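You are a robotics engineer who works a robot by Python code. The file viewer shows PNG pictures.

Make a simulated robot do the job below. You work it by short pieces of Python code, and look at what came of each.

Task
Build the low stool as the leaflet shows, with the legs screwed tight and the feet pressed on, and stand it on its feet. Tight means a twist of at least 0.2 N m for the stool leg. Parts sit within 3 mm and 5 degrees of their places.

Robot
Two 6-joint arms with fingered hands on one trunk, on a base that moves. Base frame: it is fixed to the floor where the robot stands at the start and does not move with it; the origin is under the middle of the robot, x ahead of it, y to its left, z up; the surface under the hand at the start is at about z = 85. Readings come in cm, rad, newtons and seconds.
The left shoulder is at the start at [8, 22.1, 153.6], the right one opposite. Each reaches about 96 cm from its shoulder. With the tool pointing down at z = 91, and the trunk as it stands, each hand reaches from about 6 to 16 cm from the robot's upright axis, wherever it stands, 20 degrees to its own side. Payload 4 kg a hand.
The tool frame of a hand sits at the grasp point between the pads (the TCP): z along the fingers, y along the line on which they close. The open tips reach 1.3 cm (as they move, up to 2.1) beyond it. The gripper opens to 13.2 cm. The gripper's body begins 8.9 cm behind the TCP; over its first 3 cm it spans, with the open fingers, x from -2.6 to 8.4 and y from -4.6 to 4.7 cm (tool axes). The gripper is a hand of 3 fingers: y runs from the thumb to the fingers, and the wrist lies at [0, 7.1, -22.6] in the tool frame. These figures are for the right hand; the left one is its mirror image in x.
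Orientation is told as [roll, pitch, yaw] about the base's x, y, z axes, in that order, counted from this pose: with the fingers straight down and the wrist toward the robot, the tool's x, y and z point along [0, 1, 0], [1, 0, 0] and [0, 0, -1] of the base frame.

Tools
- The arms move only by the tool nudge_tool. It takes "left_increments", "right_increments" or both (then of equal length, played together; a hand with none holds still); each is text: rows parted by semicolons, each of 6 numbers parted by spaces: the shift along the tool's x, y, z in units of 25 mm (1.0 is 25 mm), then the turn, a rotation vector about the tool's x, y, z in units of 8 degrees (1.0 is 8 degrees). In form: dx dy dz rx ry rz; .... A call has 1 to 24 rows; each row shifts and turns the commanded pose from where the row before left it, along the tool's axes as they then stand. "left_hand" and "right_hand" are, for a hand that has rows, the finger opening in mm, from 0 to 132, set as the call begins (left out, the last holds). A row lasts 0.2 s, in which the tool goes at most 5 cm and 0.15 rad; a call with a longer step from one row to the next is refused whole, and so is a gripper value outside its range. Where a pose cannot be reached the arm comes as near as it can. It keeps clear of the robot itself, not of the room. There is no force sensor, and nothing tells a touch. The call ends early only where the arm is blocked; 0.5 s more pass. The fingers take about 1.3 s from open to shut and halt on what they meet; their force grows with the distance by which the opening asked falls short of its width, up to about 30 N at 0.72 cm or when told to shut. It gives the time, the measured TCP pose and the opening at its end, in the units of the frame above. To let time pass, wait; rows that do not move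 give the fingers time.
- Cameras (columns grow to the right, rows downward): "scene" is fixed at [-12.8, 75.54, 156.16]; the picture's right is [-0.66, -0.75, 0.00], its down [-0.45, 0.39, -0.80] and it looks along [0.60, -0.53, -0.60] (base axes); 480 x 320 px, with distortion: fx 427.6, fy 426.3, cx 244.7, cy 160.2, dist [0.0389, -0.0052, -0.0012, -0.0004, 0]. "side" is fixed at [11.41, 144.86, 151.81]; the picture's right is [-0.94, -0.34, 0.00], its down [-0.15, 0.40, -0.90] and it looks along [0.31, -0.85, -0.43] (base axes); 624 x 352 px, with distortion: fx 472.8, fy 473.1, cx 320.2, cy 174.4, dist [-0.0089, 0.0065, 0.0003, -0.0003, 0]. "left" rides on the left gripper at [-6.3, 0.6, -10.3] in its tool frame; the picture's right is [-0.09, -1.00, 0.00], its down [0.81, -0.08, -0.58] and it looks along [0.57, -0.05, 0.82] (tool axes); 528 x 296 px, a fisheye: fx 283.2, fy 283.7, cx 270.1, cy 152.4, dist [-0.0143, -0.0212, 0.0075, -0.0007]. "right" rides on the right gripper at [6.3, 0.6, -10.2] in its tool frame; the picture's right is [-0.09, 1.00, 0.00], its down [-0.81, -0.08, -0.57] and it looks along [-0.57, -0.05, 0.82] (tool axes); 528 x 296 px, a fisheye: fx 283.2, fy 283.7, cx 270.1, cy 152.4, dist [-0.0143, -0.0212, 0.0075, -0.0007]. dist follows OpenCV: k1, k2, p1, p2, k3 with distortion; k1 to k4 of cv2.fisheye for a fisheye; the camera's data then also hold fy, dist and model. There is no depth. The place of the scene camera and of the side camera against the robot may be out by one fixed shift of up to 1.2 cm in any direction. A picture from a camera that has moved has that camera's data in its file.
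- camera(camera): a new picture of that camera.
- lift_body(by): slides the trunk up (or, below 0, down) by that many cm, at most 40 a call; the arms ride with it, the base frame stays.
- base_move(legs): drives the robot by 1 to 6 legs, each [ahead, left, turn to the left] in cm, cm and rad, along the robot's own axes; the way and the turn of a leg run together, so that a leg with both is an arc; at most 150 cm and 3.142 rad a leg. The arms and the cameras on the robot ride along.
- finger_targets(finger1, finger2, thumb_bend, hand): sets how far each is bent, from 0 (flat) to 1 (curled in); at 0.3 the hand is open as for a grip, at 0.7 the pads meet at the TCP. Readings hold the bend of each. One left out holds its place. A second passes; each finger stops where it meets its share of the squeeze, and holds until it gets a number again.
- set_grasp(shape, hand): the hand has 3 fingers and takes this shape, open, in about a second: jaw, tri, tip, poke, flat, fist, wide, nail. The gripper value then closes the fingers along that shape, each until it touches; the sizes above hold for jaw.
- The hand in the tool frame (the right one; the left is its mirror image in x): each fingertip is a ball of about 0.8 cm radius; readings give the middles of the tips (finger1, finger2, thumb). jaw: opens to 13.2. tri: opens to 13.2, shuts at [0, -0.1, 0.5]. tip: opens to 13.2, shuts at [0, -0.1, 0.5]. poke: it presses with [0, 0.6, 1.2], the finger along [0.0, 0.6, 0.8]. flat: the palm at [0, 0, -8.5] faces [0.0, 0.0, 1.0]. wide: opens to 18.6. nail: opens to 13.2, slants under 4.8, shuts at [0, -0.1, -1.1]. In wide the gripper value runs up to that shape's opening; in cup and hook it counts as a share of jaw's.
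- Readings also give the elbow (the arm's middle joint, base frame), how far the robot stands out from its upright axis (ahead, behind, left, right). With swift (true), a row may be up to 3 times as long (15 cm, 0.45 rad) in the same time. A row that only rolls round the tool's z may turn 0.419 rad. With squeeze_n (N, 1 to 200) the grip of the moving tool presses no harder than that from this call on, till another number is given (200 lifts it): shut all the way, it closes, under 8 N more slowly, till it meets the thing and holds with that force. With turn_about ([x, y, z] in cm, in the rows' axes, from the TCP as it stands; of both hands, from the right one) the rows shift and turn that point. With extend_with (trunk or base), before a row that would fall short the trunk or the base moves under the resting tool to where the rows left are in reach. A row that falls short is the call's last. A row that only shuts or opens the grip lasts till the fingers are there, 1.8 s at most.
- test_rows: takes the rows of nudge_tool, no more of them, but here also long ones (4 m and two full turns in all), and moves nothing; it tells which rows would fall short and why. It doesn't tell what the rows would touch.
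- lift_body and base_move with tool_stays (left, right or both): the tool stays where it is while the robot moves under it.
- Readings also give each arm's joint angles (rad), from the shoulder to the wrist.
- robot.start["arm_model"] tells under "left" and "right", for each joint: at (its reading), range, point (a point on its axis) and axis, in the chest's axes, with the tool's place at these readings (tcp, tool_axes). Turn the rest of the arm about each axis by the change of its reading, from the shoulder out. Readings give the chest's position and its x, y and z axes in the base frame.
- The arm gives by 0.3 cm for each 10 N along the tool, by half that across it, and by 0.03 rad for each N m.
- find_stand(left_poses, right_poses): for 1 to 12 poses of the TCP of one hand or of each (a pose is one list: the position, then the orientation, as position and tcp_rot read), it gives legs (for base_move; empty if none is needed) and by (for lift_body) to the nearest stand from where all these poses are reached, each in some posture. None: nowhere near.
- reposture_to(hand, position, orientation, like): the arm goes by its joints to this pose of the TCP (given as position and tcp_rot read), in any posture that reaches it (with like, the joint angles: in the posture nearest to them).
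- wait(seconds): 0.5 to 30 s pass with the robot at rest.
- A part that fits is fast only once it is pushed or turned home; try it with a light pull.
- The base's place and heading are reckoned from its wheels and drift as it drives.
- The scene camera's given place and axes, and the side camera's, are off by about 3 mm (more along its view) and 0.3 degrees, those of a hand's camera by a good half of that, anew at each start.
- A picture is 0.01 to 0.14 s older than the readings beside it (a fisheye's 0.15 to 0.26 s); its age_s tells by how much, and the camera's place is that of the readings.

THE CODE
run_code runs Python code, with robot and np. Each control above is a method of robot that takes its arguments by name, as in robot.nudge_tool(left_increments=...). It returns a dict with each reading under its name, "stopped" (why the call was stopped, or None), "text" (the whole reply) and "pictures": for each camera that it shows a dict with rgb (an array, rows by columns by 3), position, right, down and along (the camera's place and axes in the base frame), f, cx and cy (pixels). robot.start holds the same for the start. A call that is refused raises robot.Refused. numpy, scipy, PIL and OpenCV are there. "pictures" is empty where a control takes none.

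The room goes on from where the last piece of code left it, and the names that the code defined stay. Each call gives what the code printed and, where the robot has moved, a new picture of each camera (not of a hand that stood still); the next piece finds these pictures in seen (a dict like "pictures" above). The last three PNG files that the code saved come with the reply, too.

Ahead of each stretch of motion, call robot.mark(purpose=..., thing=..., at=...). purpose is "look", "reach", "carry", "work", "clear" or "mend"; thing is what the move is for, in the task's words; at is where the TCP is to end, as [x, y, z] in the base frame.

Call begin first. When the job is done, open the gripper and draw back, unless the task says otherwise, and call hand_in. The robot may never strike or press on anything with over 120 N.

Request:
begin()

```text
The code runs in /workdir/runs/start0.
clock: 0.0
left_position: [62.69, 27.01, 93.37]
left_tcp_rot: [-0.001, 0.001, 0.001]
left_width: 13.19
left_shape: jaw
left_bend: [0.3, 0.3, 0.3]
left_fingertips: [[-1.18, 7.33, 0.5], [1.27, 7.4, 0.5], [-0.02, -7.58, 0.36]]
left_joint angles: [0.08, 0.895, 0.0, 0.267, -0.052, -1.857, -0.077]
left_elbow: [39.52, 24.85, 133.27]
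right_position: [57.51, -34.06, 91.17]
right_tcp_rot: [0.001, 0.003, -0.001]
right_width: 13.17
right_shape: jaw
right_bend: [0.3, 0.3, 0.3]
right_fingertips: [[1.21, 7.42, 0.53], [-1.19, 7.42, 0.53], [0.03, -7.5, 0.41]]
right_joint angles: [0.209, 0.623, 0.0, 0.719, -0.148, -2.023, -0.227]
right_elbow: [32.43, -27.4, 125.51]
trunk travel left (down, up): [-78.9, 5.1]
robot x, y, heading: [0.03, 0.11, 0.001]
stands out: [75.5, 29.0, 31.1, 38.7]
chest position: [0.63, 0.1, 153.52]
chest axes: [[1.0, 0.0, -0.0037], [0.0, 1.0, 0.0002], [0.0037, -0.0002, 1.0]]
at 0 s; pictures: scene, right, left, side
```

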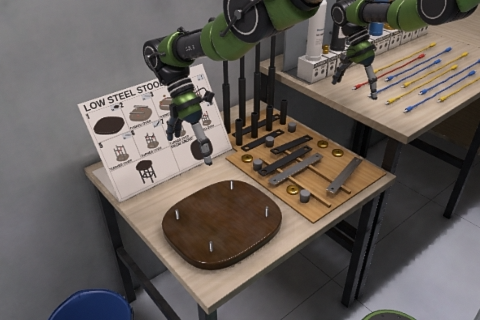

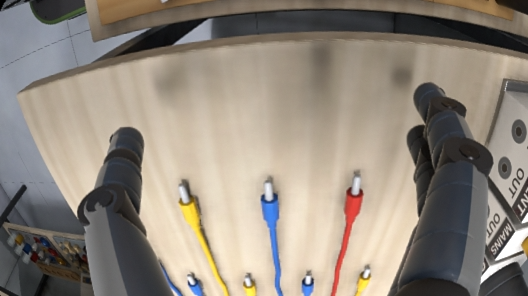

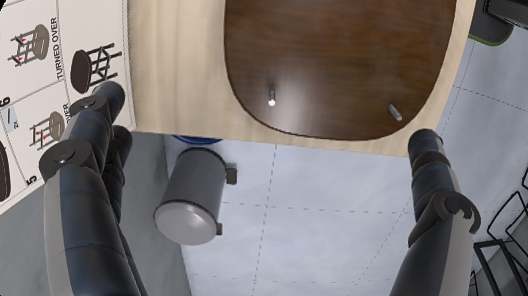

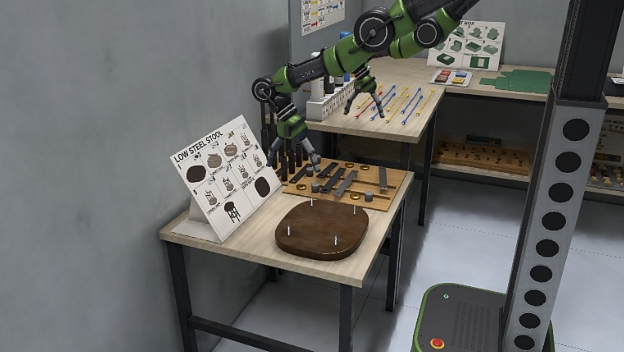

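```python
import numpy as np, cv2
from PIL import Image
S=robot.start
print(S.keys())
for k,v in S['pictures'].items():
    print(k,{a:(b if a!='rgb' else b.shape) for a,b in v.items()})
print(S['arm_model'])
def up(rgb,box,s,name):
    im=Image.fromarray(rgb).crop(box)
    im=im.resize((int(im.width*s),int(im.height*s)),Image.LANCZOS); im.save(name); return im
up(S['pictures']['scene']['rgb'],(70,55,250,210),6,'a.png')
up(S['pictures']['scene']['rgb'],(200,20,410,240),5,'b.png')
up(S['pictures']['side']['rgb'],(160,100,420,290),4.5,'c.png')
```

```text
dict_keys(['stopped', 'text', 'clock', 'left_position', 'left_tcp_rot', 'left_width', 'left_shape', 'left_bend', 'left_fingertips', 'left_joint angles', 'left_elbow', 'right_position', 'right_tcp_rot', 'right_width', 'right_shape', 'right_bend', 'right_fingertips', 'right_joint angles', 'right_elbow', 'trunk travel left (down, up)', 'robot x, y, heading', 'stands out', 'chest position', 'chest axes', 'pictures', 'arm_model'])
scene {'position': array([-12.8 ,  75.54, 156.16]), 'right': array([-0.662 , -0.7495,  0.    ]), 'down': array([-0.447 ,  0.3948, -0.8027]), 'along': array([ 0.6016, -0.5314, -0.5964]), 'f': 427.6, 'cx': 244.7, 'cy': 160.2, 'fy': 426.3, 'dist': array([ 0.0389, -0.0052, -0.0012, -0.0004,  0.    ]), 'model': 'radial', 'age_s': 0.125, 'rgb': (320, 480, 3)}
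right {'position': array([ 58.13, -27.72, 101.32]), 'right': array([ 0.9957, -0.0924, -0.0011]), 'down': array([-0.0749, -0.8143,  0.5757]), 'along': array([-0.0541, -0.5732, -0.8177]), 'f': 283.2, 'cx': 270.1, 'cy': 152.4, 'fy': 283.7, 'dist': array([-0.0143, -0.0212,  0.0075, -0.0007]), 'model': 'fisheye', 'age_s': 0.165, 'rgb': (296, 528, 3)}
left {'position': array([ 63.13,  20.62, 103.43]), 'right': array([-0.9957, -0.0928,  0.0013]), 'down': array([-0.0753,  0.8155,  0.5739]), 'along': array([-0.0543,  0.5713, -0.8189]), 'f': 283.2, 'cx': 270.1, 'cy': 152.4, 'fy': 283.7, 'dist': array([-0.0143, -0.0212,  0.0075, -0.0007]), 'model': 'fisheye', 'age_s': 0.183, 'rgb': (296, 528, 3)}
side {'position': array([ 11.41, 144.86, 151.81]), 'right': array([-0.9389, -0.3441,  0.    ]), 'down': array([-0.1476,  0.4026, -0.9034]), 'along': array([ 0.3109, -0.8482, -0.4288]), 'f': 472.8, 'cx': 320.2, 'cy': 174.4, 'fy': 473.1, 'dist': array([-0.0089,  0.0065,  0.0003, -0.0003,  0.    ]), 'model': 'radial', 'age_s': 0.108, 'rgb': (352, 624, 3)}
{'left': {'at': [0.07959, 0.89553, 0.0, 0.26756, -0.05306, -1.8572, -0.0761], 'range': [[-1.8675, 1.8675], [-1.15192, 2.16421], [0.0, 0.0], [0.03491, 2.56563], [-2.86234, 2.86234], [-2.00713, 2.00713], [-3.00197, 3.00197]], 'point': [[7.4, 22.11, 10.4], [7.44, 22.11, 0.04], [16.22, 22.81, -6.96], [39.05, 24.62, -20.33], [47.6, 25.3, -28.12], [68.91, 26.99, -37.26], [64.44, 26.99, -42.65]], 'axis': [[-0.0037, 0.0002, 1.0], [0.0794, -0.9968, 0.0005], [0.0, 0.0, 0.0], [0.0794, -0.9968, 0.0005], [-0.9166, -0.0729, 0.3932], [0.0585, -0.9971, -0.0483], [0.6384, 0.0002, 0.7697]], 'slides': [False, False, False, False, False, False, False], 'tcp': [61.97, 26.99, -59.86], 'tool_axes': [[0.0, 1.0, -0.0003], [1.0, 0.0, 0.0057], [0.0057, -0.0003, -1.0]]},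 'right': {'at': [0.20909, 0.62291, 0.0, 0.71855, -0.14835, -2.02214, -0.22654], 'range': [[-1.8675, 1.8675], [-1.15192, 2.16421], [0.0, 0.0], [0.03491, 2.56563], [-2.86234, 2.86234], [-2.00713, 2.00713], [-3.00197, 3.00197]], 'point': [[7.4, -22.05, 10.41], [7.44, -22.05, 0.05], [13.89, -23.42, -9.07], [31.96, -27.24, -28.1], [41.56, -29.28, -34.25], [63.74, -33.98, -39.45], [59.27, -33.98, -44.84]], 'axis': [[0.0037, -0.0002, -1.0], [-0.2076, -0.9782, -0.0006], [0.0, 0.0, 0.0], [-0.2076, -0.9782, -0.0006], [0.9535, -0.2022, -0.2237], [-0.173, -0.9744, 0.1435], [-0.6381, -0.0001, -0.77]], 'slides': [False, False, False, False, False, False, False], 'tcp': [56.81, -33.98, -62.06], 'tool_axes': [[0.0, 1.0, -0.0002], [1.0, 0.0, 0.0061], [0.0061, -0.0002, -1.0]]}}
at 0 s; pictures: a.png, b.png, c.png
```

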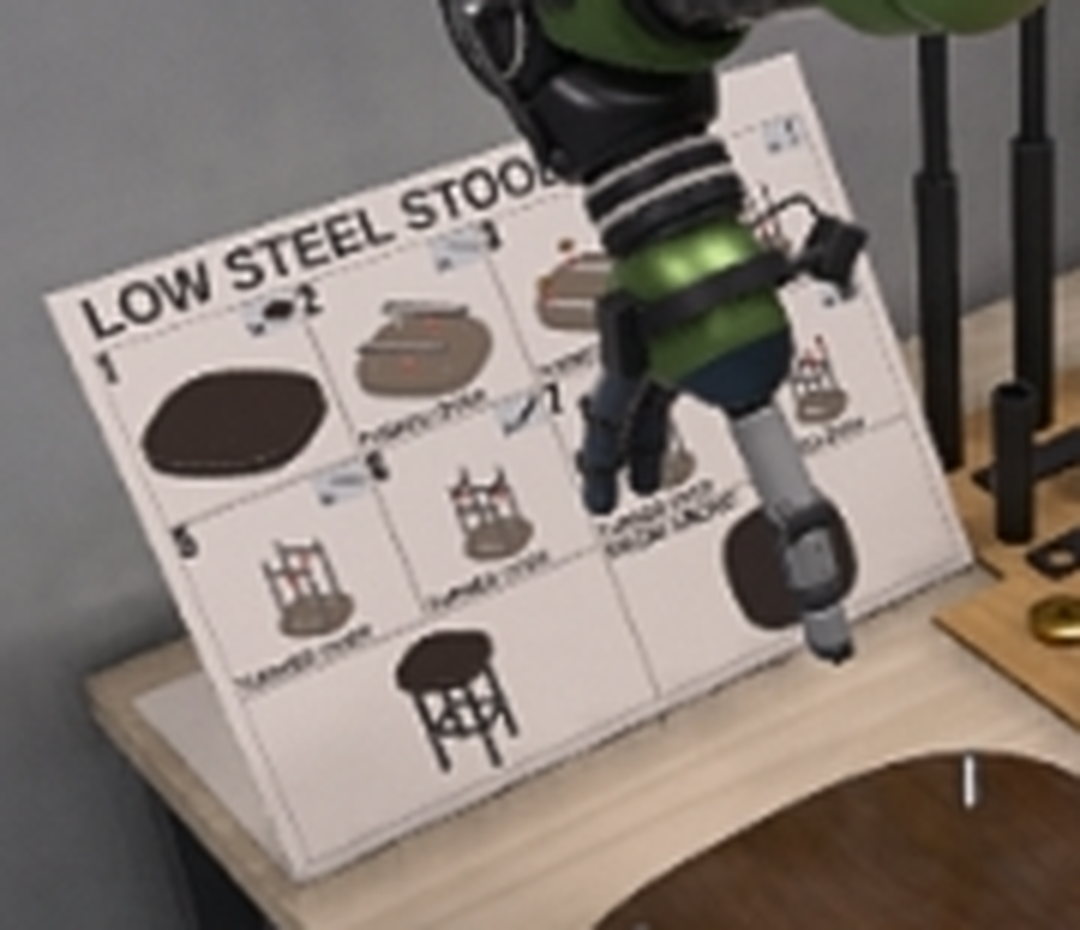

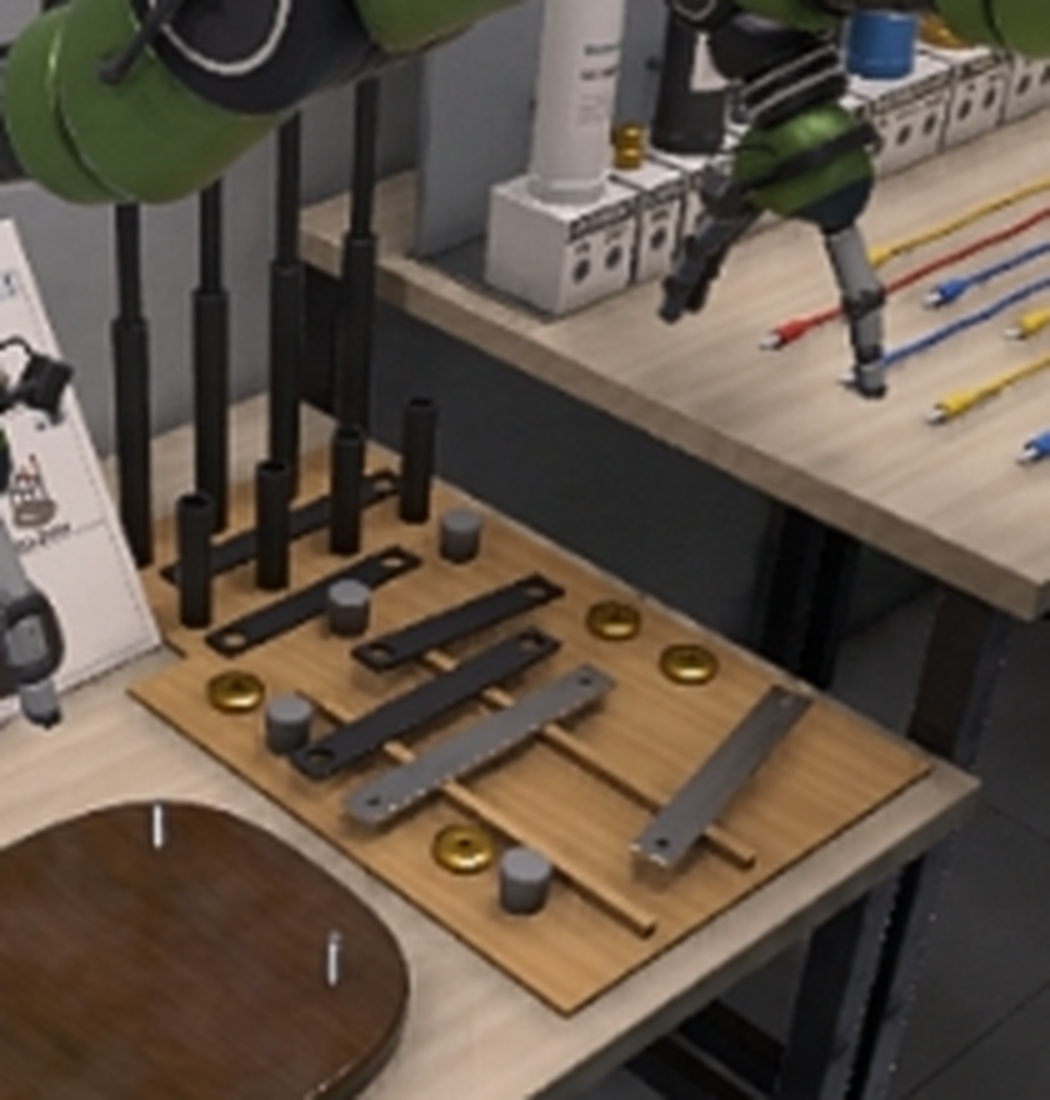

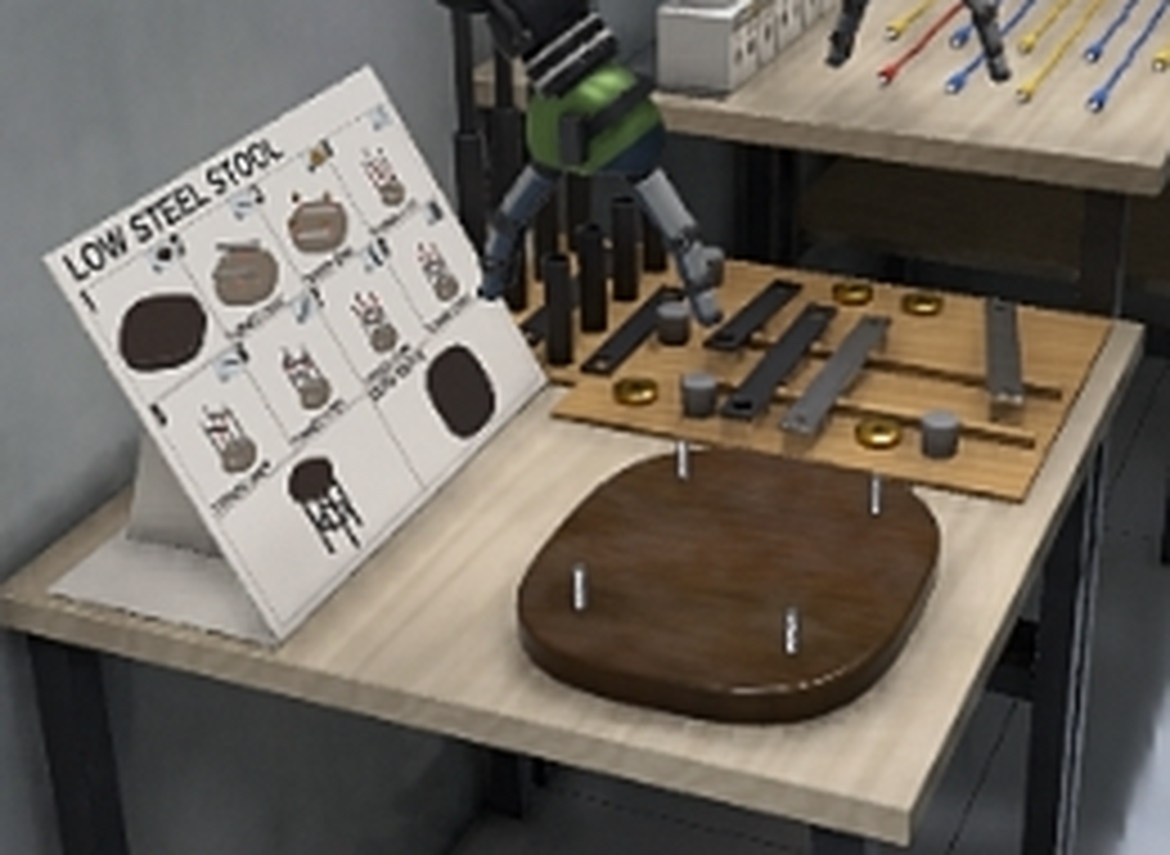

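```python
import time
from scipy.spatial.transform import Rotation as Rot
def grab(cam,n=1):
    acc=None
    for i in range(n):
        r=robot.camera(camera=cam); p=r['pictures'][cam]
        acc=p['rgb'].astype(float) if acc is None else acc+p['rgb']
    p=dict(p); p['rgb']=np.clip(acc/n+.5,0,255).astype(np.uint8); p['f32']=acc/n
    return p
def K(p): return np.array([[p['f'],0,p['cx']],[0,p['fy'],p['cy']],[0,0,1.]])
def Rc(p):
    M=np.array([p['right'],p['down'],p['along']]).T
    u,s,vt=np.linalg.svd(M); return u@vt
def ray(p,uv):
    a=np.array(uv,float).reshape(-1,1,2)
    if p['model']=='fisheye': n=cv2.fisheye.undistortPoints(a,K(p),np.array(p['dist'],float))
    else: n=cv2.undistortPoints(a,K(p),np.array(p['dist'],float))
    n=n.reshape(-1,2); d=np.c_[n,np.ones(len(n))]@Rc(p).T
    d/=np.linalg.norm(d,axis=1)[:,None]
    return d[0] if np.ndim(uv)==1 else d
def proj(p,X):
    Xa=np.array(X,float).reshape(-1,3)
    c=(Xa-p['position'])@Rc(p)
    if p['model']=='fisheye':
        r=np.hypot(c[:,0],c[:,1]); th=np.arctan2(r,c[:,2]); k=p['dist']
        td=th*(1+k[0]*th**2+k[1]*th**4+k[2]*th**6+k[3]*th**8)
        s=td/np.maximum(r,1e-9)
        uv=np.c_[p['f']*c[:,0]*s+p['cx'],p['fy']*c[:,1]*s+p['cy']]
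    else:
        uv=cv2.projectPoints(c.reshape(-1,1,3),np.zeros(3),np.zeros(3),K(p),np.array(p['dist'],float))[0].reshape(-1,2)
    return uv[0] if np.ndim(X)==1 else uv
def onz(p,uv,z):
    d=ray(p,uv); t=(z-p['position'][2])/d[...,2]
    return p['position']+d*np.array(t)[...,None]
def tri(obs):
    A=np.zeros((3,3));b=np.zeros(3)
    for p,uv in obs:
        d=ray(p,uv);M=np.eye(3)-np.outer(d,d);A+=M;b+=M@p['position']
    X=np.linalg.solve(A,b)
    return X,[np.round(proj(p,X)-np.array(uv),1) for p,uv in obs]
from PIL import ImageDraw
def zoom(p,box,s,name,grid=True,pts=None,gamma=1.0,step=None):
    rgb=p['rgb'] if isinstance(p,dict) else p
    if gamma!=1: rgb=(255*(rgb/255.)**gamma).astype(np.uint8)
    im=Image.fromarray(rgb).crop(box)
    im=im.resize((int(im.width*s),int(im.height*s)),Image.BICUBIC)
    d=ImageDraw.Draw(im)
    st=step or (10 if s>=4 else 20 if s>=2.5 else 50)
    if grid:
        for x in range((box[0]+st-1)//st*st,box[2],st):
            X=(x-box[0]+.5)*s; d.line([X,0,X,7],fill=(255,255,0)); d.text((X+2,7),str(x),fill=(255,255,0))
            for y in range((box[1]+st-1)//st*st,box[3],st):
                Y=(y-box[1]+.5)*s; d.point([X,Y],fill=(0,255,255)); d.point([X+1,Y],fill=(0,255,255)); d.point([X,Y+1],fill=(0,255,255));d.point([X+1,Y+1],fill=(0,255,255))
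        for y in range((box[1]+st-1)//st*st,box[3],st):
            Y=(y-box[1]+.5)*s; d.line([0,Y,7,Y],fill=(255,255,0)); d.text((9,Y-5),str(y),fill=(255,255,0))
    if pts is not None:
        for u,v in np.reshape(pts,(-1,2)):
            X=(u-box[0]+.5)*s;Y=(v-box[1]+.5)*s
            d.line([X-3,Y,X+3,Y],fill=(255,0,0));d.line([X,Y-3,X,Y+3],fill=(255,0,0))
    if name: im.save(name)
    return im
t=time.time()
P0={c:grab(c,8) for c in ['scene','side','left','right']}
print(time.time()-t)
zoom(P0['scene'],(215,90,400,230),6,'a.png',gamma=.7)
zoom(P0['side'],(255,130,415,265),7,'b.png',gamma=.7)
Image.fromarray(P0['left']['rgb']).crop((0,0,140,220)).rotate(-90,expand=True).resize((1100,700),Image.LANCZOS).save('c.png')
```

```text
15.150730848312378
at 0 s; pictures: a.png, b.png, c.png
```

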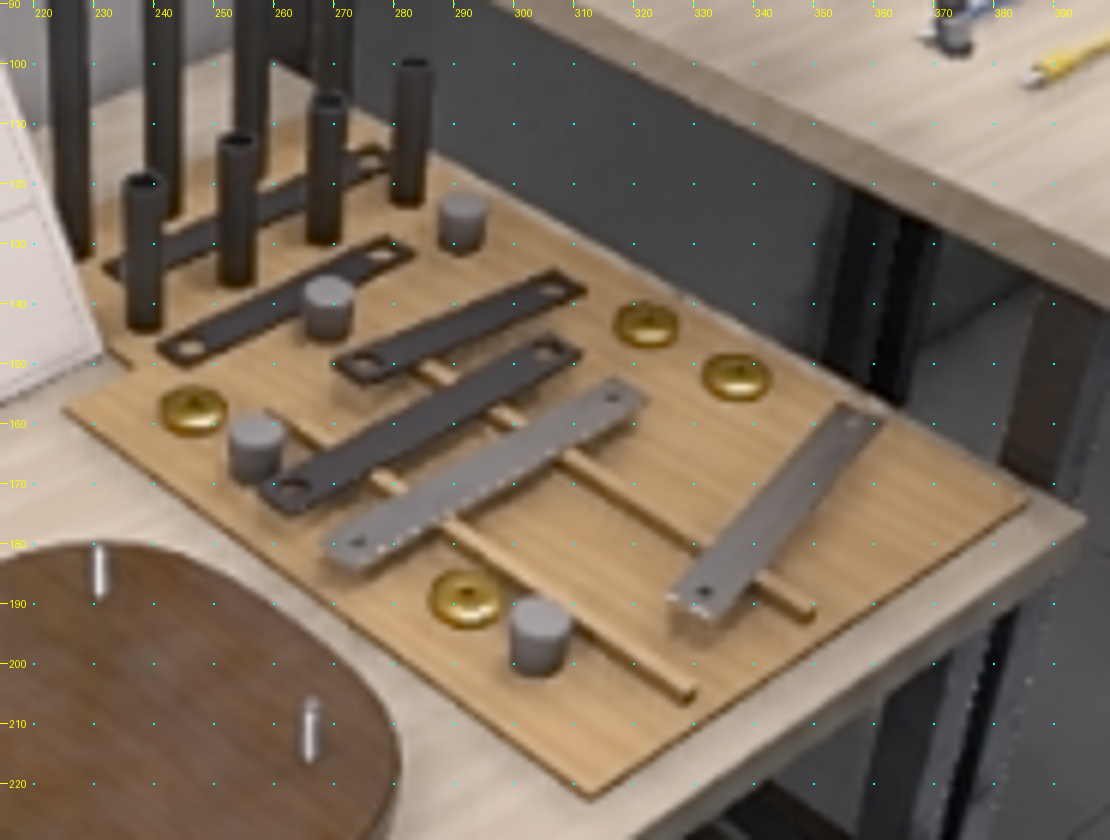

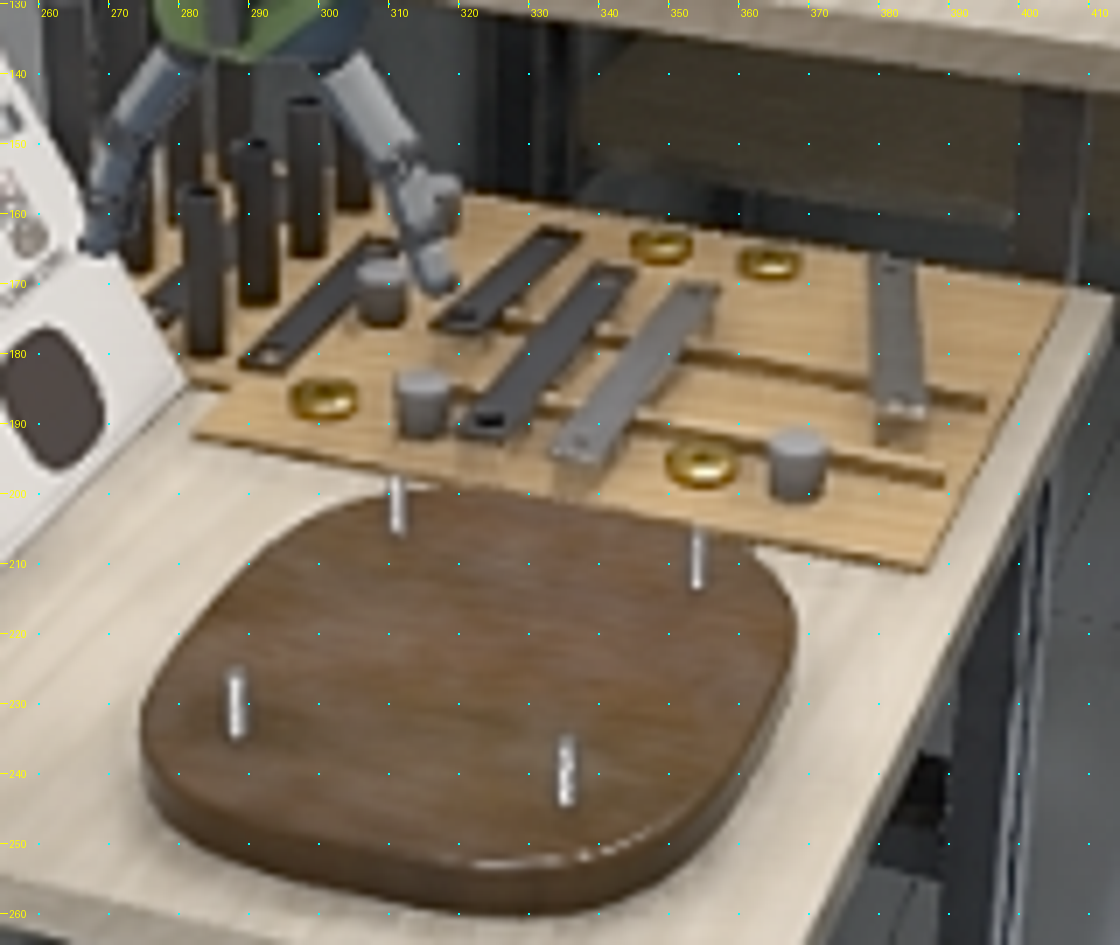

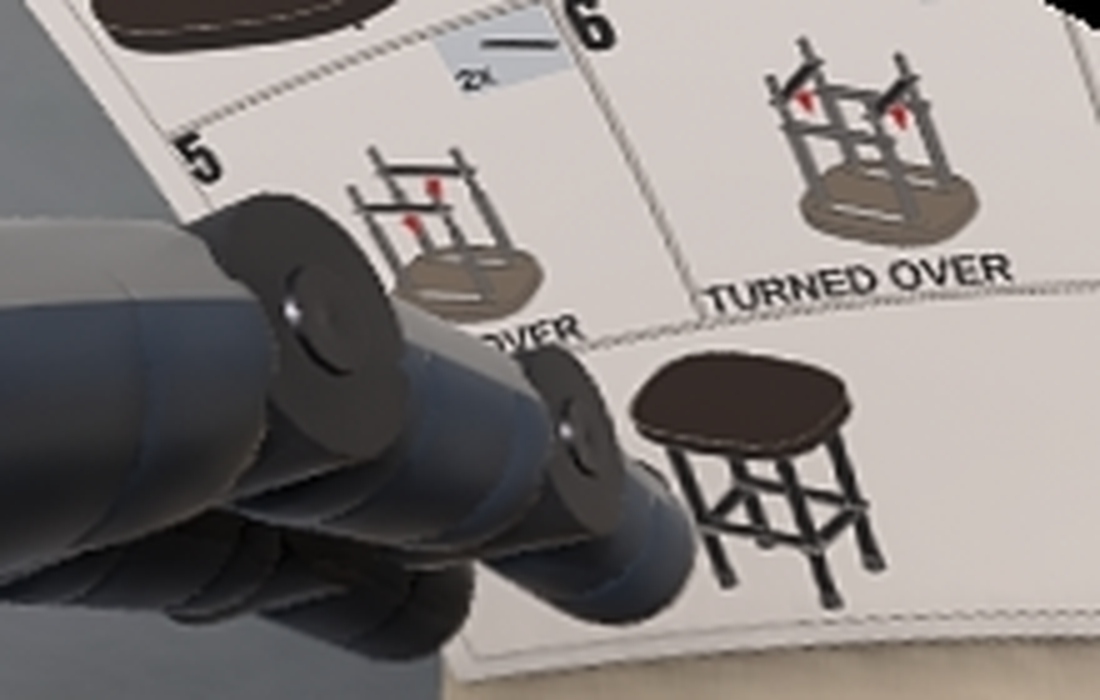

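```python
np.set_printoptions(precision=2,suppress=True,linewidth=150)
sc,sd,lf=P0['scene'],P0['side'],P0['left']
def Z(x,y,box,s): return (box[0]+x/s-.5, box[1]+y/s-.5)
A=lambda x,y:Z(x,y,(215,90),6); B=lambda x,y:Z(x,y,(255,130),7)
pairs={
'trayNL':(A(592,797),B(927,571)),'trayFL':(A(62,411),B(192,435)),'trayNR':(A(1028,503),B(1067,283)),
'stud_farR_base':(A(100,597),B(398,532)),'stud_nearR_base':(A(310,762),B(697,588)),
'stud_farR_top':(A(100,545),B(397,476)),'stud_nearR_top':(A(311,700),B(697,528)),
'disc1':(A(193,403),B(324,393)),'disc2':(A(466,594),B(702,458)),'disc3':(A(646,320),B(661,243)),'disc4':(A(736,371),B(770,259)),
'foot1':(A(256,432),B(423,381)),'foot2':(A(540,618),B(797,443)),'foot3':(A(329,293),B(382,270)),
'g1a':(A(358,543),B(581,443)),'g1b':(A(612,398),B(696,291)),'g2a':(A(704,592),B(900,400)),'g2b':(A(853,421),B(892,268)),
'b1a':(A(293,489),B(489,420)),'b1b':(A(547,349),B(611,274)),'b2a':(A(366,362),B(462,318)),'b2b':(A(552,290),B(555,236)),
'b3a':(A(189,347),B(270,356)),'b3b':(A(381,254),B(375,245)),
'sl1':(A(143,181),B(203,191)),'sl2':(A(236,140),B(254,145)),'sl3':(A(328,101),B(305,101)),
'sl1b':(A(146,324),B(207,350)),
}
X0={}
for k,(a,b) in pairs.items():
    X,e=tri([(sc,a),(sd,b)]); X0[k]=X; print(k,X,e)
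zoom(sc,(150,165,295,280),7,'a.png',gamma=.7)
zoom(sc,(195,15,305,150),7,'b.png',gamma=.6)
zoom(lf,(200,0,480,170),4,'c.png',gamma=.7)
```

```text
trayNL [38.45  4.82 71.15] [array([0.1, 0.2]), array([-0.1, -0.1])]
trayFL [78.11  4.09 71.21] [array([0.1, 0.2]), array([-0.1, -0.2])]
trayNR [ 37.74 -28.61  71.92] [array([-0.4, -0.9]), array([0.5, 0.6])]
stud_farR_base [62.31 14.57 73.75] [array([-0.1, -0.2]), array([0.1, 0.1])]
stud_nearR_base [47.18 14.74 73.68] [array([-0.2, -0.5]), array([0.3, 0.3])]
stud_farR_top [62.48 14.32 76.73] [array([0. , 0.1]), array([-0. , -0.1])]
stud_nearR_top [47.51 14.4  76.83] [array([0.1, 0.2]), array([-0.1, -0.2])]
disc1 [72.59 -0.8  72.37] [array([0.1, 0.4]), array([-0.2, -0.3])]
disc2 [51.39 -0.23 72.49] [array([0., 0.]), array([-0., -0.])]
disc3 [ 61.52 -26.07  72.2 ] [array([0.1, 0.3]), array([-0.1, -0.2])]
disc4 [ 54.83 -25.89  72.25] [array([0.1, 0.2]), array([-0.1, -0.2])]
foot1 [66.46  0.23 74.49] [array([-0. , -0.1]), array([0., 0.])]
foot2 [46.35  0.09 74.39] [array([-0. , -0.1]), array([0., 0.])]
foot3 [ 73.54 -12.02  74.46] [array([-0. , -0.1]), array([0. , 0.1])]
g1a [57.32  1.56 73.15] [array([-0., -0.]), array([0., 0.])]
g1b [ 56.78 -17.36  73.53] [array([-0. , -0.1]), array([0., 0.])]
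g2a [43.01 -8.38 73.39] [array([0., 0.]), array([-0., -0.])]
g2b [ 47.83 -27.21  72.11] [array([-0. , -0.1]), array([0.1, 0.1])]
b1a [62.45  1.26 73.45] [array([0. , 0.1]), array([-0. , -0.1])]
b1b [ 62.05 -17.99  73.6 ] [array([0.1, 0.3]), array([-0.2, -0.3])]
b2a [67.91 -9.51 73.63] [array([0.1, 0.2]), array([-0.1, -0.2])]
b2b [ 67.49 -24.55  72.19] [array([-0.1, -0.2]), array([0.1, 0.1])]
b3a [77.38 -4.74 71.9 ] [array([0.1, 0.2]), array([-0.1, -0.2])]
b3b [ 77.07 -19.91  72.09] [array([-0.1, -0.2]), array([0.1, 0.2])]
sl1 [80.98 -4.5  81.38] [array([0.1, 0.4]), array([-0.2, -0.3])]
sl2 [ 81.05 -11.59  81.28] [array([0.1, 0.4]), array([-0.1, -0.3])]
sl3 [ 80.97 -18.86  81.18] [array([0.1, 0.3]), array([-0.1, -0.2])]
sl1b [81.14 -4.72 71.62] [array([0. , 0.1]), array([-0.1, -0.1])]
at 0 s; pictures: a.png, b.png, c.png
```

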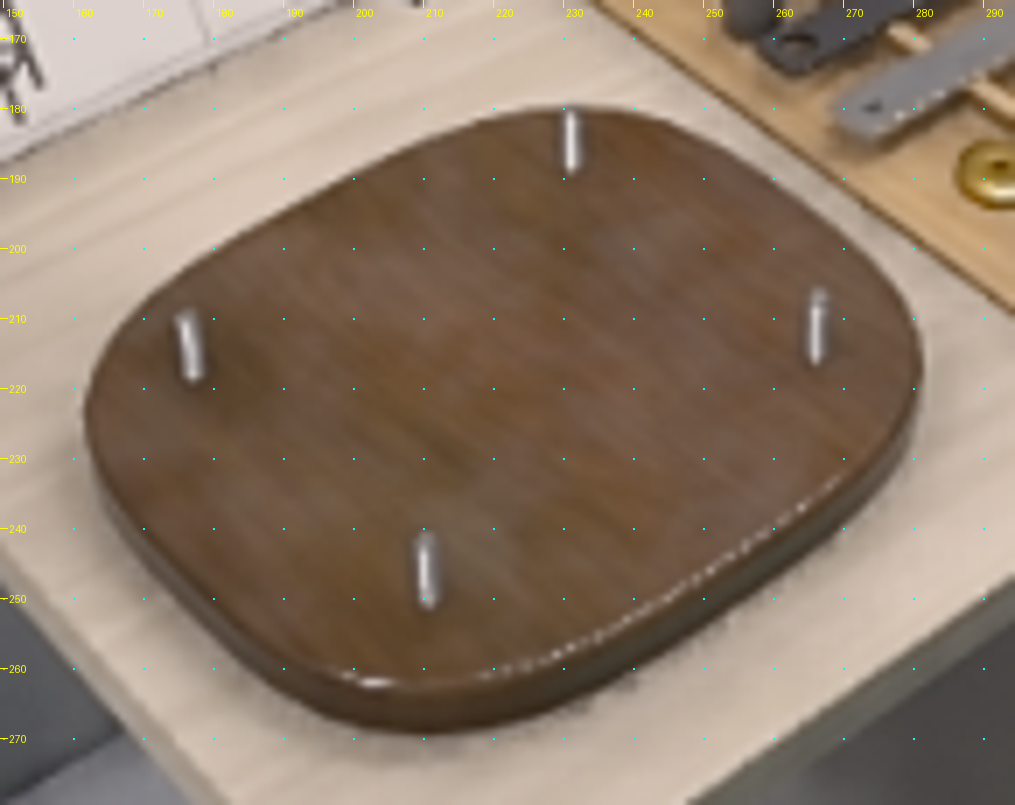

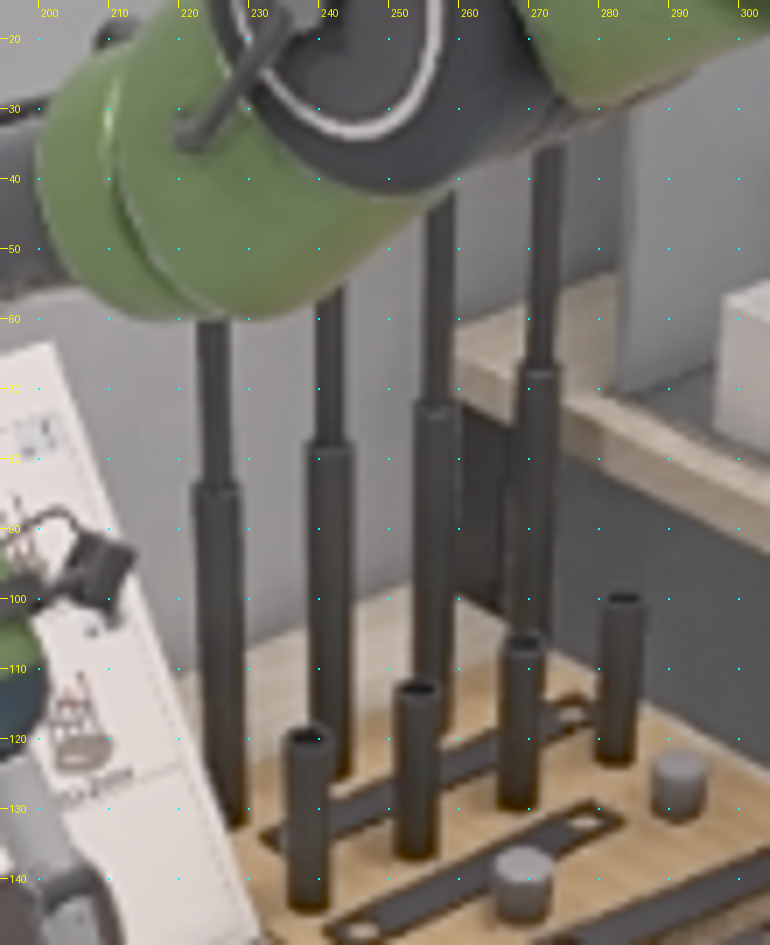

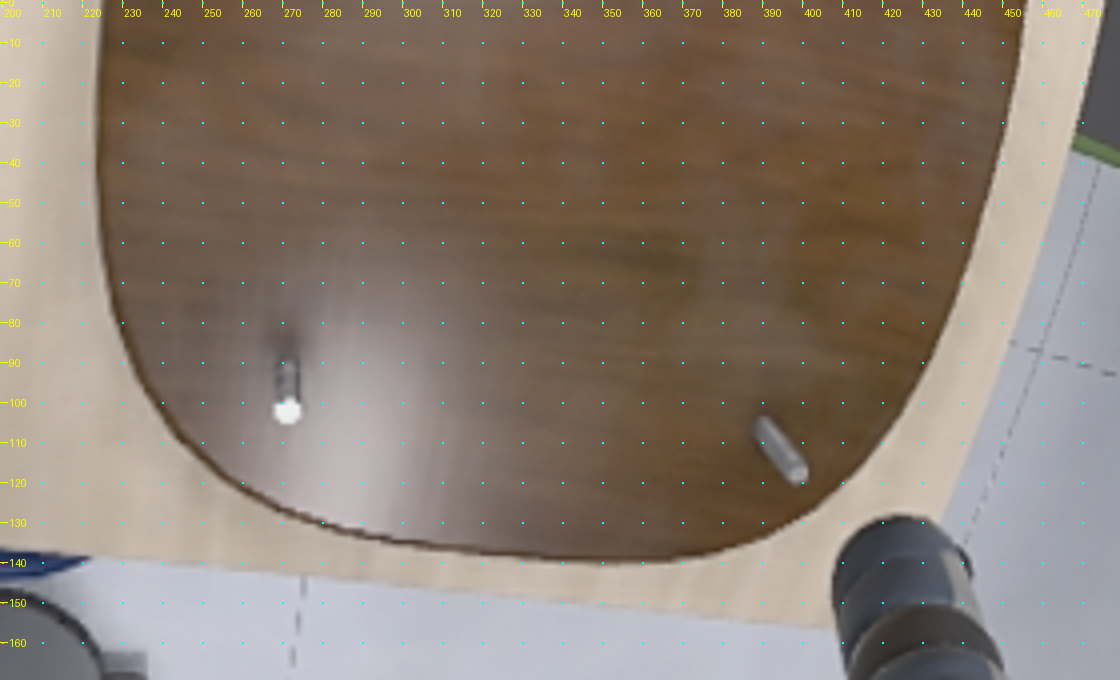

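```python
R0=np.array([[0,1,0],[1,0,0],[0,0,-1.]]).T
def rpy2R(r): return Rot.from_euler('xyz',r).as_matrix()@R0
def R2rpy(R): return Rot.from_matrix(R@R0.T).as_euler('xyz')
def Ryaw(y,pitch=0,roll=0): return rpy2R(np.radians([roll,pitch,y]))
def rv(v): return Rot.from_rotvec(v).as_matrix()
def orth(M):
    u,s,vt=np.linalg.svd(M); return u@vt
AM=S['arm_model']
ST={'last':S}
def chest(r=None):
    r=r or ST['last']; return np.array(r['chest position']),orth(np.array(r['chest axes']).T)
IDX=[0,1,3,4,5,6]
def fk(h,q,ch=None,full=False):
    m=AM[h]; R=np.eye(3); t=np.zeros(3); pts=[];axs=[]
    for i in range(7):
        a=np.array(m['axis'][i],float); p=np.array(m['point'][i],float)
        pts.append(R@p+t); axs.append(R@a)
        if i==2: continue
        Ri=rv(a/np.linalg.norm(a)*(q[i]-m['at'][i])); ti=p-Ri@p
        t=R@ti+t; R=R@Ri
    cp,cR=ch or chest()
    P=cR@(R@np.array(m['tcp'])+t)+cp; RR=cR@R@orth(np.array(m['tool_axes']).T)
    if full: return P,RR,np.array(pts)@cR.T+cp,np.array(axs)@cR.T
    return P,RR
def ik(h,P,R,q0,ch=None,lim=True,it=60):
    q=np.array(q0,float); rg=np.array(AM[h]['range'])
    for k in range(it):
        p,r,pts,ax=fk(h,q,ch,True)
        e=np.r_[(P-p)/30,Rot.from_matrix(R@r.T).as_rotvec()]
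        if np.linalg.norm(e)<1e-5: break
        J=np.array([np.r_[np.cross(ax[i],p-pts[i])/30,ax[i]] for i in IDX]).T
        dq=J.T@np.linalg.solve(J@J.T+1e-4*np.eye(6),e)
        dq*=min(1,0.3/max(1e-9,np.abs(dq).max()))
        q[IDX]+=dq
        if lim: q=np.clip(q,rg[:,0],rg[:,1])
    return q,np.linalg.norm(e)
for h in ['left','right']:
    p,r=fk(h,S[h+'_joint angles']); print(p,R2rpy(r),S[h+'_position'])
C=lambda x,y:Z(x,y,(70,55),6); D=lambda x,y:Z(x,y,(160,100),4.5)
for k,(a,b) in {'TL':(C(45,295),D(45,257)),'TR':(C(793,52),D(366,64)),'BR':(C(975,565),D(550,381)),'BL':(C(298,880),D(279,646))}.items():
    X0['lf'+k],e=tri([(sc,a),(sd,b)]); print(k,X0['lf'+k],e)
E=lambda x,y:Z(x,y,(150,165),7); F=lambda x,y:Z(x,y,(200,0),4); G=lambda x,y:Z(x,y,(195,15),7)
for k,(a,b,c) in {'FLtop':(E(186,316),B(235,672),F(287,410)),'NLtop':(E(425,537),B(567,742),F(797,472)),'FLb':(E(194,377),B(237,735),F(288,368)),'NLb':(E(430,603),B(566,802),F(765,426))}.items():
    X,e=tri([(sc,a),(sd,b)]); print(k,X,e, onz(lf,c,X[2]), tri([(sc,a),(sd,b),(lf,c)]))
for uv in [G(226,818),G(334,770),G(614,756),G(677,808),G(570,712)]: print(onz(sc,uv,71.5))
for z in (90,91,92): print(z,onz(sc,G(216,485),z),onz(sc,G(540,368),z))
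for h in ['left','right']:
  for pos in [(47,14.5,108),(62,33.5,108),(55,24,75),(57,-8,73),(90,-4.5,104),(90,-26,104),(85,-15,72)]:
    out=[]
    for sgn in (1,-1):
        q=np.array(S[h+'_joint angles']); o=[]
        for y in range(0,271,15):
            q,e=ik(h,np.array(pos,float),Ryaw(sgn*y),q,lim=False)
            rg=np.array(AM[h]['range']); ok=e<1e-3 and np.all(q>=rg[:,0]-1e-9) and np.all(q<=rg[:,1]+1e-9)
            if ok:o.append(sgn*y)
        out+=o
    print(h,pos,sorted(set(out)))
```

```text
[62.33 27.09 93.39] [-0. -0.  0.] [62.69, 27.01, 93.37]
[ 57.21 -33.85  91.26] [ 0. -0.  0.] [57.51, -34.06, 91.17]
TL [96.49 40.84 97.51] [array([0.2, 0.7]), array([-0.3, -0.6])]
TR [96.4  -1.93 97.31] [array([0. , 0.1]), array([-0. , -0.1])]
BR [80.49 -1.04 71.45] [array([0. , 0.1]), array([-0.1, -0.1])]
BL [81.77 41.04 71.11] [array([0.3, 1. ]), array([-0.5, -0.9])]
FLtop [62.56 33.53 76.86] [array([0.1, 0.2]), array([-0.1, -0.2])] [61.84 32.85 76.86] (array([62.34, 33.3 , 76.75]), [array([1.3, 0.6]), array([ 0.9, -0.1]), array([-5.2,  3. ])])
NLtop [47.52 33.6  76.73] [array([0.1, 0.5]), array([-0.3, -0.3])] [47.15 33.04 76.73] (array([47.43, 33.35, 76.66]), [array([1.2, 0.4]), array([ 0.3, -0.5]), array([-3. ,  1.7])])
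FLb [62.55 33.54 73.65] [array([0. , 0.1]), array([-0.1, -0.1])] [61.78 33.01 73.65] (array([62.27, 33.38, 73.62]), [array([1.1, 0.5]), array([ 1. , -0.1]), array([-4.7,  2.5])])
NLb [47.38 33.72 73.72] [array([-0. , -0.1]), array([0.1, 0.1])] [47.   33.04 73.72] (array([47.29, 33.41, 73.6 ]), [array([ 1.2, -0.3]), array([ 0.7, -0.1]), array([-3.2,  1.9])])
[90.2  -6.71 71.5 ]
[ 90.04 -14.06  71.5 ]
[ 81.14 -26.28  71.5 ]
[ 75.3  -25.04  71.5 ]
[ 85.99 -27.77  71.5 ]
90 [91.15 -7.48 90.  ] [ 90.38 -28.76  90.  ]
91 [89.58 -6.23 91.  ] [ 88.82 -27.19  91.  ]
92 [88.01 -4.97 92.  ] [ 87.26 -25.61  92.  ]
left (47, 14.5, 108) [-180, -165, -150, -135, -120, 90, 105, 120, 135, 150]
left (62, 33.5, 108) [-150, -135, -120, -105, -90, -75, 105, 120, 135, 150, 165, 180]
left (55, 24, 75) [-165, -150, -135, -120, -105]
left (57, -8, 73) []
left (90, -4.5, 104) []
left (90, -26, 104) []
left (85, -15, 72) []
right (47, 14.5, 108) [-120, -105, -90, -75, -60, -45, 135, 150, 165, 180, 195, 210]
right (62, 33.5, 108) []
right (55, 24, 75) []
right (57, -8, 73) []
right (90, -4.5, 104) []
right (90, -26, 104) []
right (85, -15, 72) []
at 0 s; pictures: none, as the robot has not moved
```

```python
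def wrap(a): return (a+np.pi)%(2*np.pi)-np.pi
def sub1(k,p,q):
    p=p-k*(k@p); q=q-k*(k@q); return np.arctan2(k@np.cross(p,q),p@q)
class Arm:
    def __init__(s,h):
        m=AM[h]; s.h=h; s.at=np.array(m['at']); s.rg=np.array(m['range'])
        s.ax=np.array(m['axis'],float); s.pt=np.array(m['point'],float)
        for i in IDX: s.ax[i]/=np.linalg.norm(s.ax[i])
        s.Rt=orth(np.array(m['tool_axes']).T); s.W=s.pt[5]; s.wt=s.Rt.T@(s.W-np.array(m['tcp']))
    def sols(s,P,R,ch):
        cp,cR=ch; W=cR.T@(P+R@s.wt-cp); Rr=cR.T@R
        a,p=s.ax,s.pt
        q1=sub1(a[0],s.W-p[0],W-p[0]); W1=rv(-a[0]*q1)@(W-p[0])+p[0]
        d=np.linalg.norm(W1-p[1]); L1=np.linalg.norm(p[3]-p[1]); L2=np.linalg.norm(s.W-p[3])
        c=(d*d-L1*L1-L2*L2)/(2*L1*L2)
        if abs(c)>1: return []
        e0=sub1(a[3],p[3]-p[1],s.W-p[3]); q4=np.arccos(c)-e0
        Wn=rv(a[3]*q4)@(s.W-p[3])+p[3]; q2=sub1(a[1],Wn-p[1],W1-p[1])
        M=(rv(a[0]*q1)@rv(a[1]*q2)@rv(a[3]*q4)).T@Rr@s.Rt.T
        v=M@a[6]; th0=sub1(a[5],a[4],a[6]); out=[]
        for sg in (1,-1):
            q6=sg*np.arccos(np.clip(a[4]@v,-1,1))-th0
            q5=sub1(a[4],rv(a[5]*q6)@a[6],v)
            N=(rv(a[4]*q5)@rv(a[5]*q6)).T@M; q7=sub1(a[6],a[5],N@a[5])
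            out.append(wrap(s.at+np.array([q1,q2,0,q4,q5,q6,q7])))
        return out
    def margin(s,q): return min(np.min((q-s.rg[:,0])[IDX]),np.min((s.rg[:,1]-q)[IDX]))
ARM={h:Arm(h) for h in AM}
def CH(dx=0,dy=0,dz=0): 
    cp,cR=chest(S); return cp+[dx,dy,dz],cR
for h in ARM: print(ARM[h].sols(np.array(S[h+'_position']),Ryaw(0),CH()),ARM[h].wt)
def yawmap(h,pos,ch,br=None,pitch=0):
    s=['','']
    for y in range(-180,180,10):
        so=ARM[h].sols(np.array(pos,float),Ryaw(y,pitch),ch)
        for b in (0,1):
            qq=[q for q in so if (q[5]<0)==(b==0)]
            s[b]+='#' if qq and ARM[h].margin(qq[0])>0.03 else '.'
    return s[0]+' | '+s[1]
print(' '*30+'-180     -90      0        90')
for h in ARM:
  for dx,dy,dz in [(0,0,-20),(0,0,0),(10,5,-20),(10,5,0)]:
    print(h,dx,dy,dz)
    for pos in [(47,14.5,106),(62,33.5,106),(55,24,75),(57,-8,73),(90,-4.5,104),(90,-26,104),(85,-15,72)]:
        print('%-30s'%str(pos)+yawmap(h,pos,CH(dx,dy,dz)))
zoom(sd,(130,160,624,352),2.5,'a.png',gamma=.6)
zoom(sc,(0,140,480,320),2.5,'b.png',gamma=.6)
```

```text
[] [ -0.01   7.07 -22.56]
[array([0.21, 0.65, 0.  , 0.68, 2.99, 2.  , 2.92]), array([ 0.21,  0.65,  0.  ,  0.68, -0.15, -2.  , -0.23])] [ -0.     7.07 -22.57]
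                              -180     -90      0        90
left 0 0 -20
(47, 14.5, 106)               .................................... | ....................................
(62, 33.5, 106)               ...#####........................#### | ....####........................###.
(55, 24, 75)                  .###########.............########### | ...#########.............##########.
(57, -8, 73)                  #########............############.## | #########............##########....#
(90, -4.5, 104)               .................................... | ....................................
(90, -26, 104)                .................................... | ....................................
(85, -15, 72)                 .................................... | ....................................
left 0 0 0
(47, 14.5, 106)               ########...................#######.. | ..######...................######...
(62, 33.5, 106)               #..#########...............######### | ....########...............########.
(55, 24, 75)                  .#######.....................####### | ..######.....................#######
(57, -8, 73)                  .................................... | ....................................
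(90, -4.5, 104)               .................................... | ....................................
(90, -26, 104)                .................................... | ....................................
(85, -15, 72)                 .................................... | ....................................
left 10 5 -20
(47, 14.5, 106)               .................................... | ....................................
(62, 33.5, 106)               ...#...............................# | ....................................
(55, 24, 75)                  .##########..............##########. | ..#########..............#########..
(57, -8, 73)                  ###########.......##############.### | ###########.......############....##
(90, -4.5, 104)               .................................... | ....................................
(90, -26, 104)                .................................... | ....................................
(85, -15, 72)                 .................................... | ....................................
left 10 5 0
(47, 14.5, 106)               ######....................#######..# | ######....................######....
(62, 33.5, 106)               ..########..................######## | ....######..................#######.
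(55, 24, 75)                  #################################### | .##############......##############.
(57, -8, 73)                  .................................... | ....................................
(90, -4.5, 104)               .................................... | ....................................
(90, -26, 104)                .................................... | ....................................
(85, -15, 72)                 .................................... | ....................................
right 0 0 -20
(47, 14.5, 106)               ###...####.........................# | ##.....###.........................#
(62, 33.5, 106)               .###..###........................... | .##....##...........................
(55, 24, 75)                  ####..#####........................# | ###....####........................#
(57, -8, 73)                  #..############..........########### | ....############.........###########
(90, -4.5, 104)               .................................... | ....................................
(90, -26, 104)                .................................... | ....................................
(85, -15, 72)                 .................................... | ....................................
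right 0 0 0
(47, 14.5, 106)               ####..#########................##### | ##.....########................#####
(62, 33.5, 106)               .................................... | ....................................
(55, 24, 75)                  .................................... | ....................................
(57, -8, 73)                  .................................... | ....................................
(90, -4.5, 104)               .................................... | ....................................
(90, -26, 104)                .................................... | ....................................
(85, -15, 72)                 .................................... | ....................................
right 10 5 -20
(47, 14.5, 106)               .................................... | ....................................
(62, 33.5, 106)               ####..#########.................#### | ###.....#######.................####
(55, 24, 75)                  #####.############################## | ###....#############......##########
(57, -8, 73)                  #.###########.............########## | ....#########.............##########
(90, -4.5, 104)               #.#######.....................###### | ....#####.....................#####.
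(90, -26, 104)                .#######....................#######. | ..######....................#####...
(85, -15, 72)                 .##...............................## | ..#...............................#.
right 10 5 0
(47, 14.5, 106)               ####..########...................### | ###.....######...................###
(62, 33.5, 106)               #####.#########.................#### | ###.....#######.................####
(55, 24, 75)                  .................................... | ....................................
(57, -8, 73)                  #.###########..............######### | #..##########..............#########
(90, -4.5, 104)               #.##...............................# | ...#...............................#
(90, -26, 104)                ###.............................###. | ..#.............................##..
(85, -15, 72)                 .................................... | ....................................
at 0 s; pictures: a.png, b.png
```

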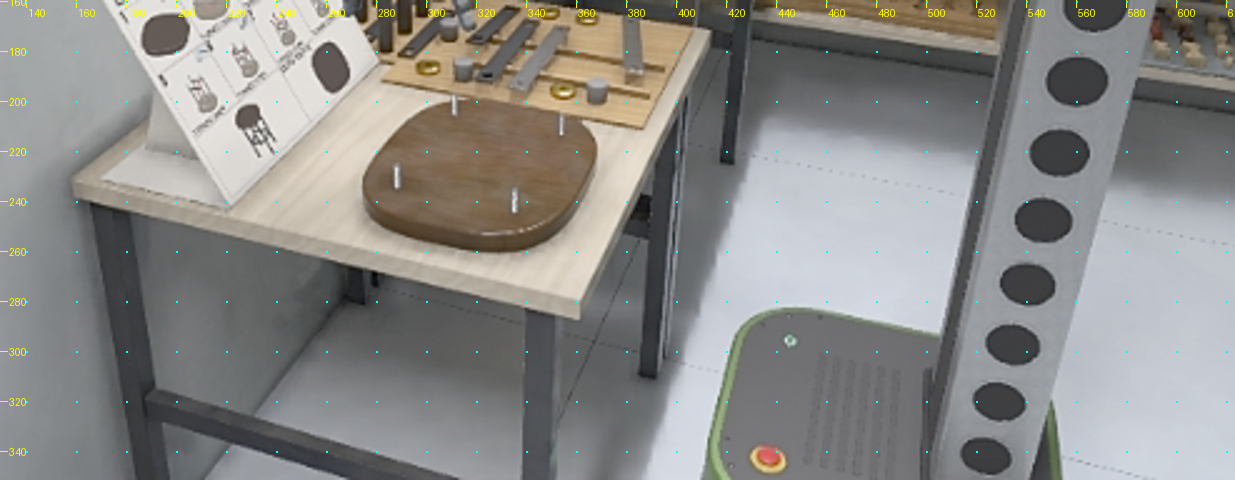

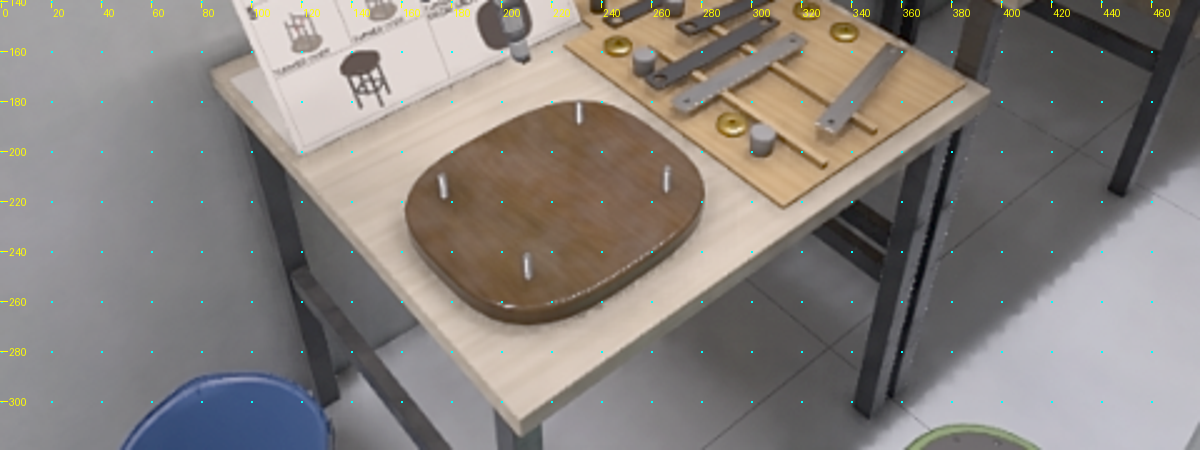

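```python
H=lambda x,y:Z(x,y,(130,160),2.5); I=lambda x,y:Z(x,y,(0,140),2.5)
print('RF leg foot',onz(sd,H(648,376),0),onz(sc,I(868,416),0))
print('LB leg foot',onz(sc,I(328,402),0))
print('table NL',tri([(sc,I(521,422)),(sd,H(579,301))]))
print('table NR',tri([(sc,I(989,90)),(sd,H(710,30))]))
print('table FL',tri([(sc,I(211,66)),(sd,H(73,183))]))
print('LF leg top l/r',onz(sd,H(526,316),68),onz(sd,H(557,320),68))
for z in (15,20,25,30,35):
    print(z,[onz(sd,H(*a),z)[:2] for a in [(710,440),(728,360),(745,322),(790,309),(930,335),(1058,440)]],[onz(sc,I(*a),z)[:2] for a in [(905,448),(935,430),(975,425),(1035,447)]])
zoom(sd,(400,270,570,352),6,'a.png',gamma=.6)
zoom(sc,(340,290,440,320),10,'b.png',gamma=.6)
zoom(sd,(440,0,624,352),3,'c.png',gamma=.6)
```

```text
RF leg foot [ 40.64 -27.93   0.  ] [ 39.74 -27.74   0.  ]
LB leg foot [101.92  38.48   0.  ]
table NL (array([36.75, 43.04, 70.32]), [array([-0.1, -0.4]), array([0.2, 0.3])])
table NR (array([ 35.59, -31.07,  70.72]), [array([-0.1, -0.1]), array([0.1, 0.1])])
table FL (array([105.18,  41.14,  70.26]), [array([0.6, 2.3]), array([-1.1, -2.1])])
LF leg top l/r [42.35 44.61 68.  ] [38.94 44.09 68.  ]
15 [array([25.35,  0.2 ]), array([ 25.75, -19.49]), array([ 24.54, -30.67]), array([ 17.39, -37.17]), array([ -6.72, -38.29]), array([-26.16, -18.57])] [array([ 27.79, -17.55]), array([ 26.66, -23.39]), array([ 23.25, -28.61]), array([ 15.44, -32.03])]
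20 [array([24.84,  5.49]), array([ 25.22, -13.48]), array([ 24.06, -24.25]), array([ 17.17, -30.52]), array([ -6.06, -31.6 ]), array([-24.79, -12.6 ])] [array([ 26.35, -14.25]), array([ 25.27, -19.89]), array([ 21.97, -24.92]), array([ 14.44, -28.22])]
25 [array([24.33, 10.78]), array([24.7 , -7.48]), array([ 23.58, -17.84]), array([ 16.95, -23.86]), array([ -5.4, -24.9]), array([-23.42,  -6.63])] [array([ 24.91, -10.95]), array([ 23.87, -16.38]), array([ 20.7 , -21.23]), array([ 13.43, -24.41])]
30 [array([23.82, 16.06]), array([24.17, -1.47]), array([ 23.1 , -11.42]), array([ 16.74, -17.21]), array([ -4.73, -18.21]), array([-22.04,  -0.65])] [array([23.48, -7.66]), array([ 22.47, -12.88]), array([ 19.42, -17.54]), array([ 12.43, -20.6 ])]
35 [array([23.31, 21.35]), array([23.65,  4.54]), array([22.62, -5.01]), array([ 16.52, -10.56]), array([ -4.07, -11.51]), array([-20.67,   5.32])] [array([22.04, -4.36]), array([21.07, -9.38]), array([ 18.14, -13.85]), array([ 11.43, -16.79])]
at 0 s; pictures: a.png, b.png, c.png
```

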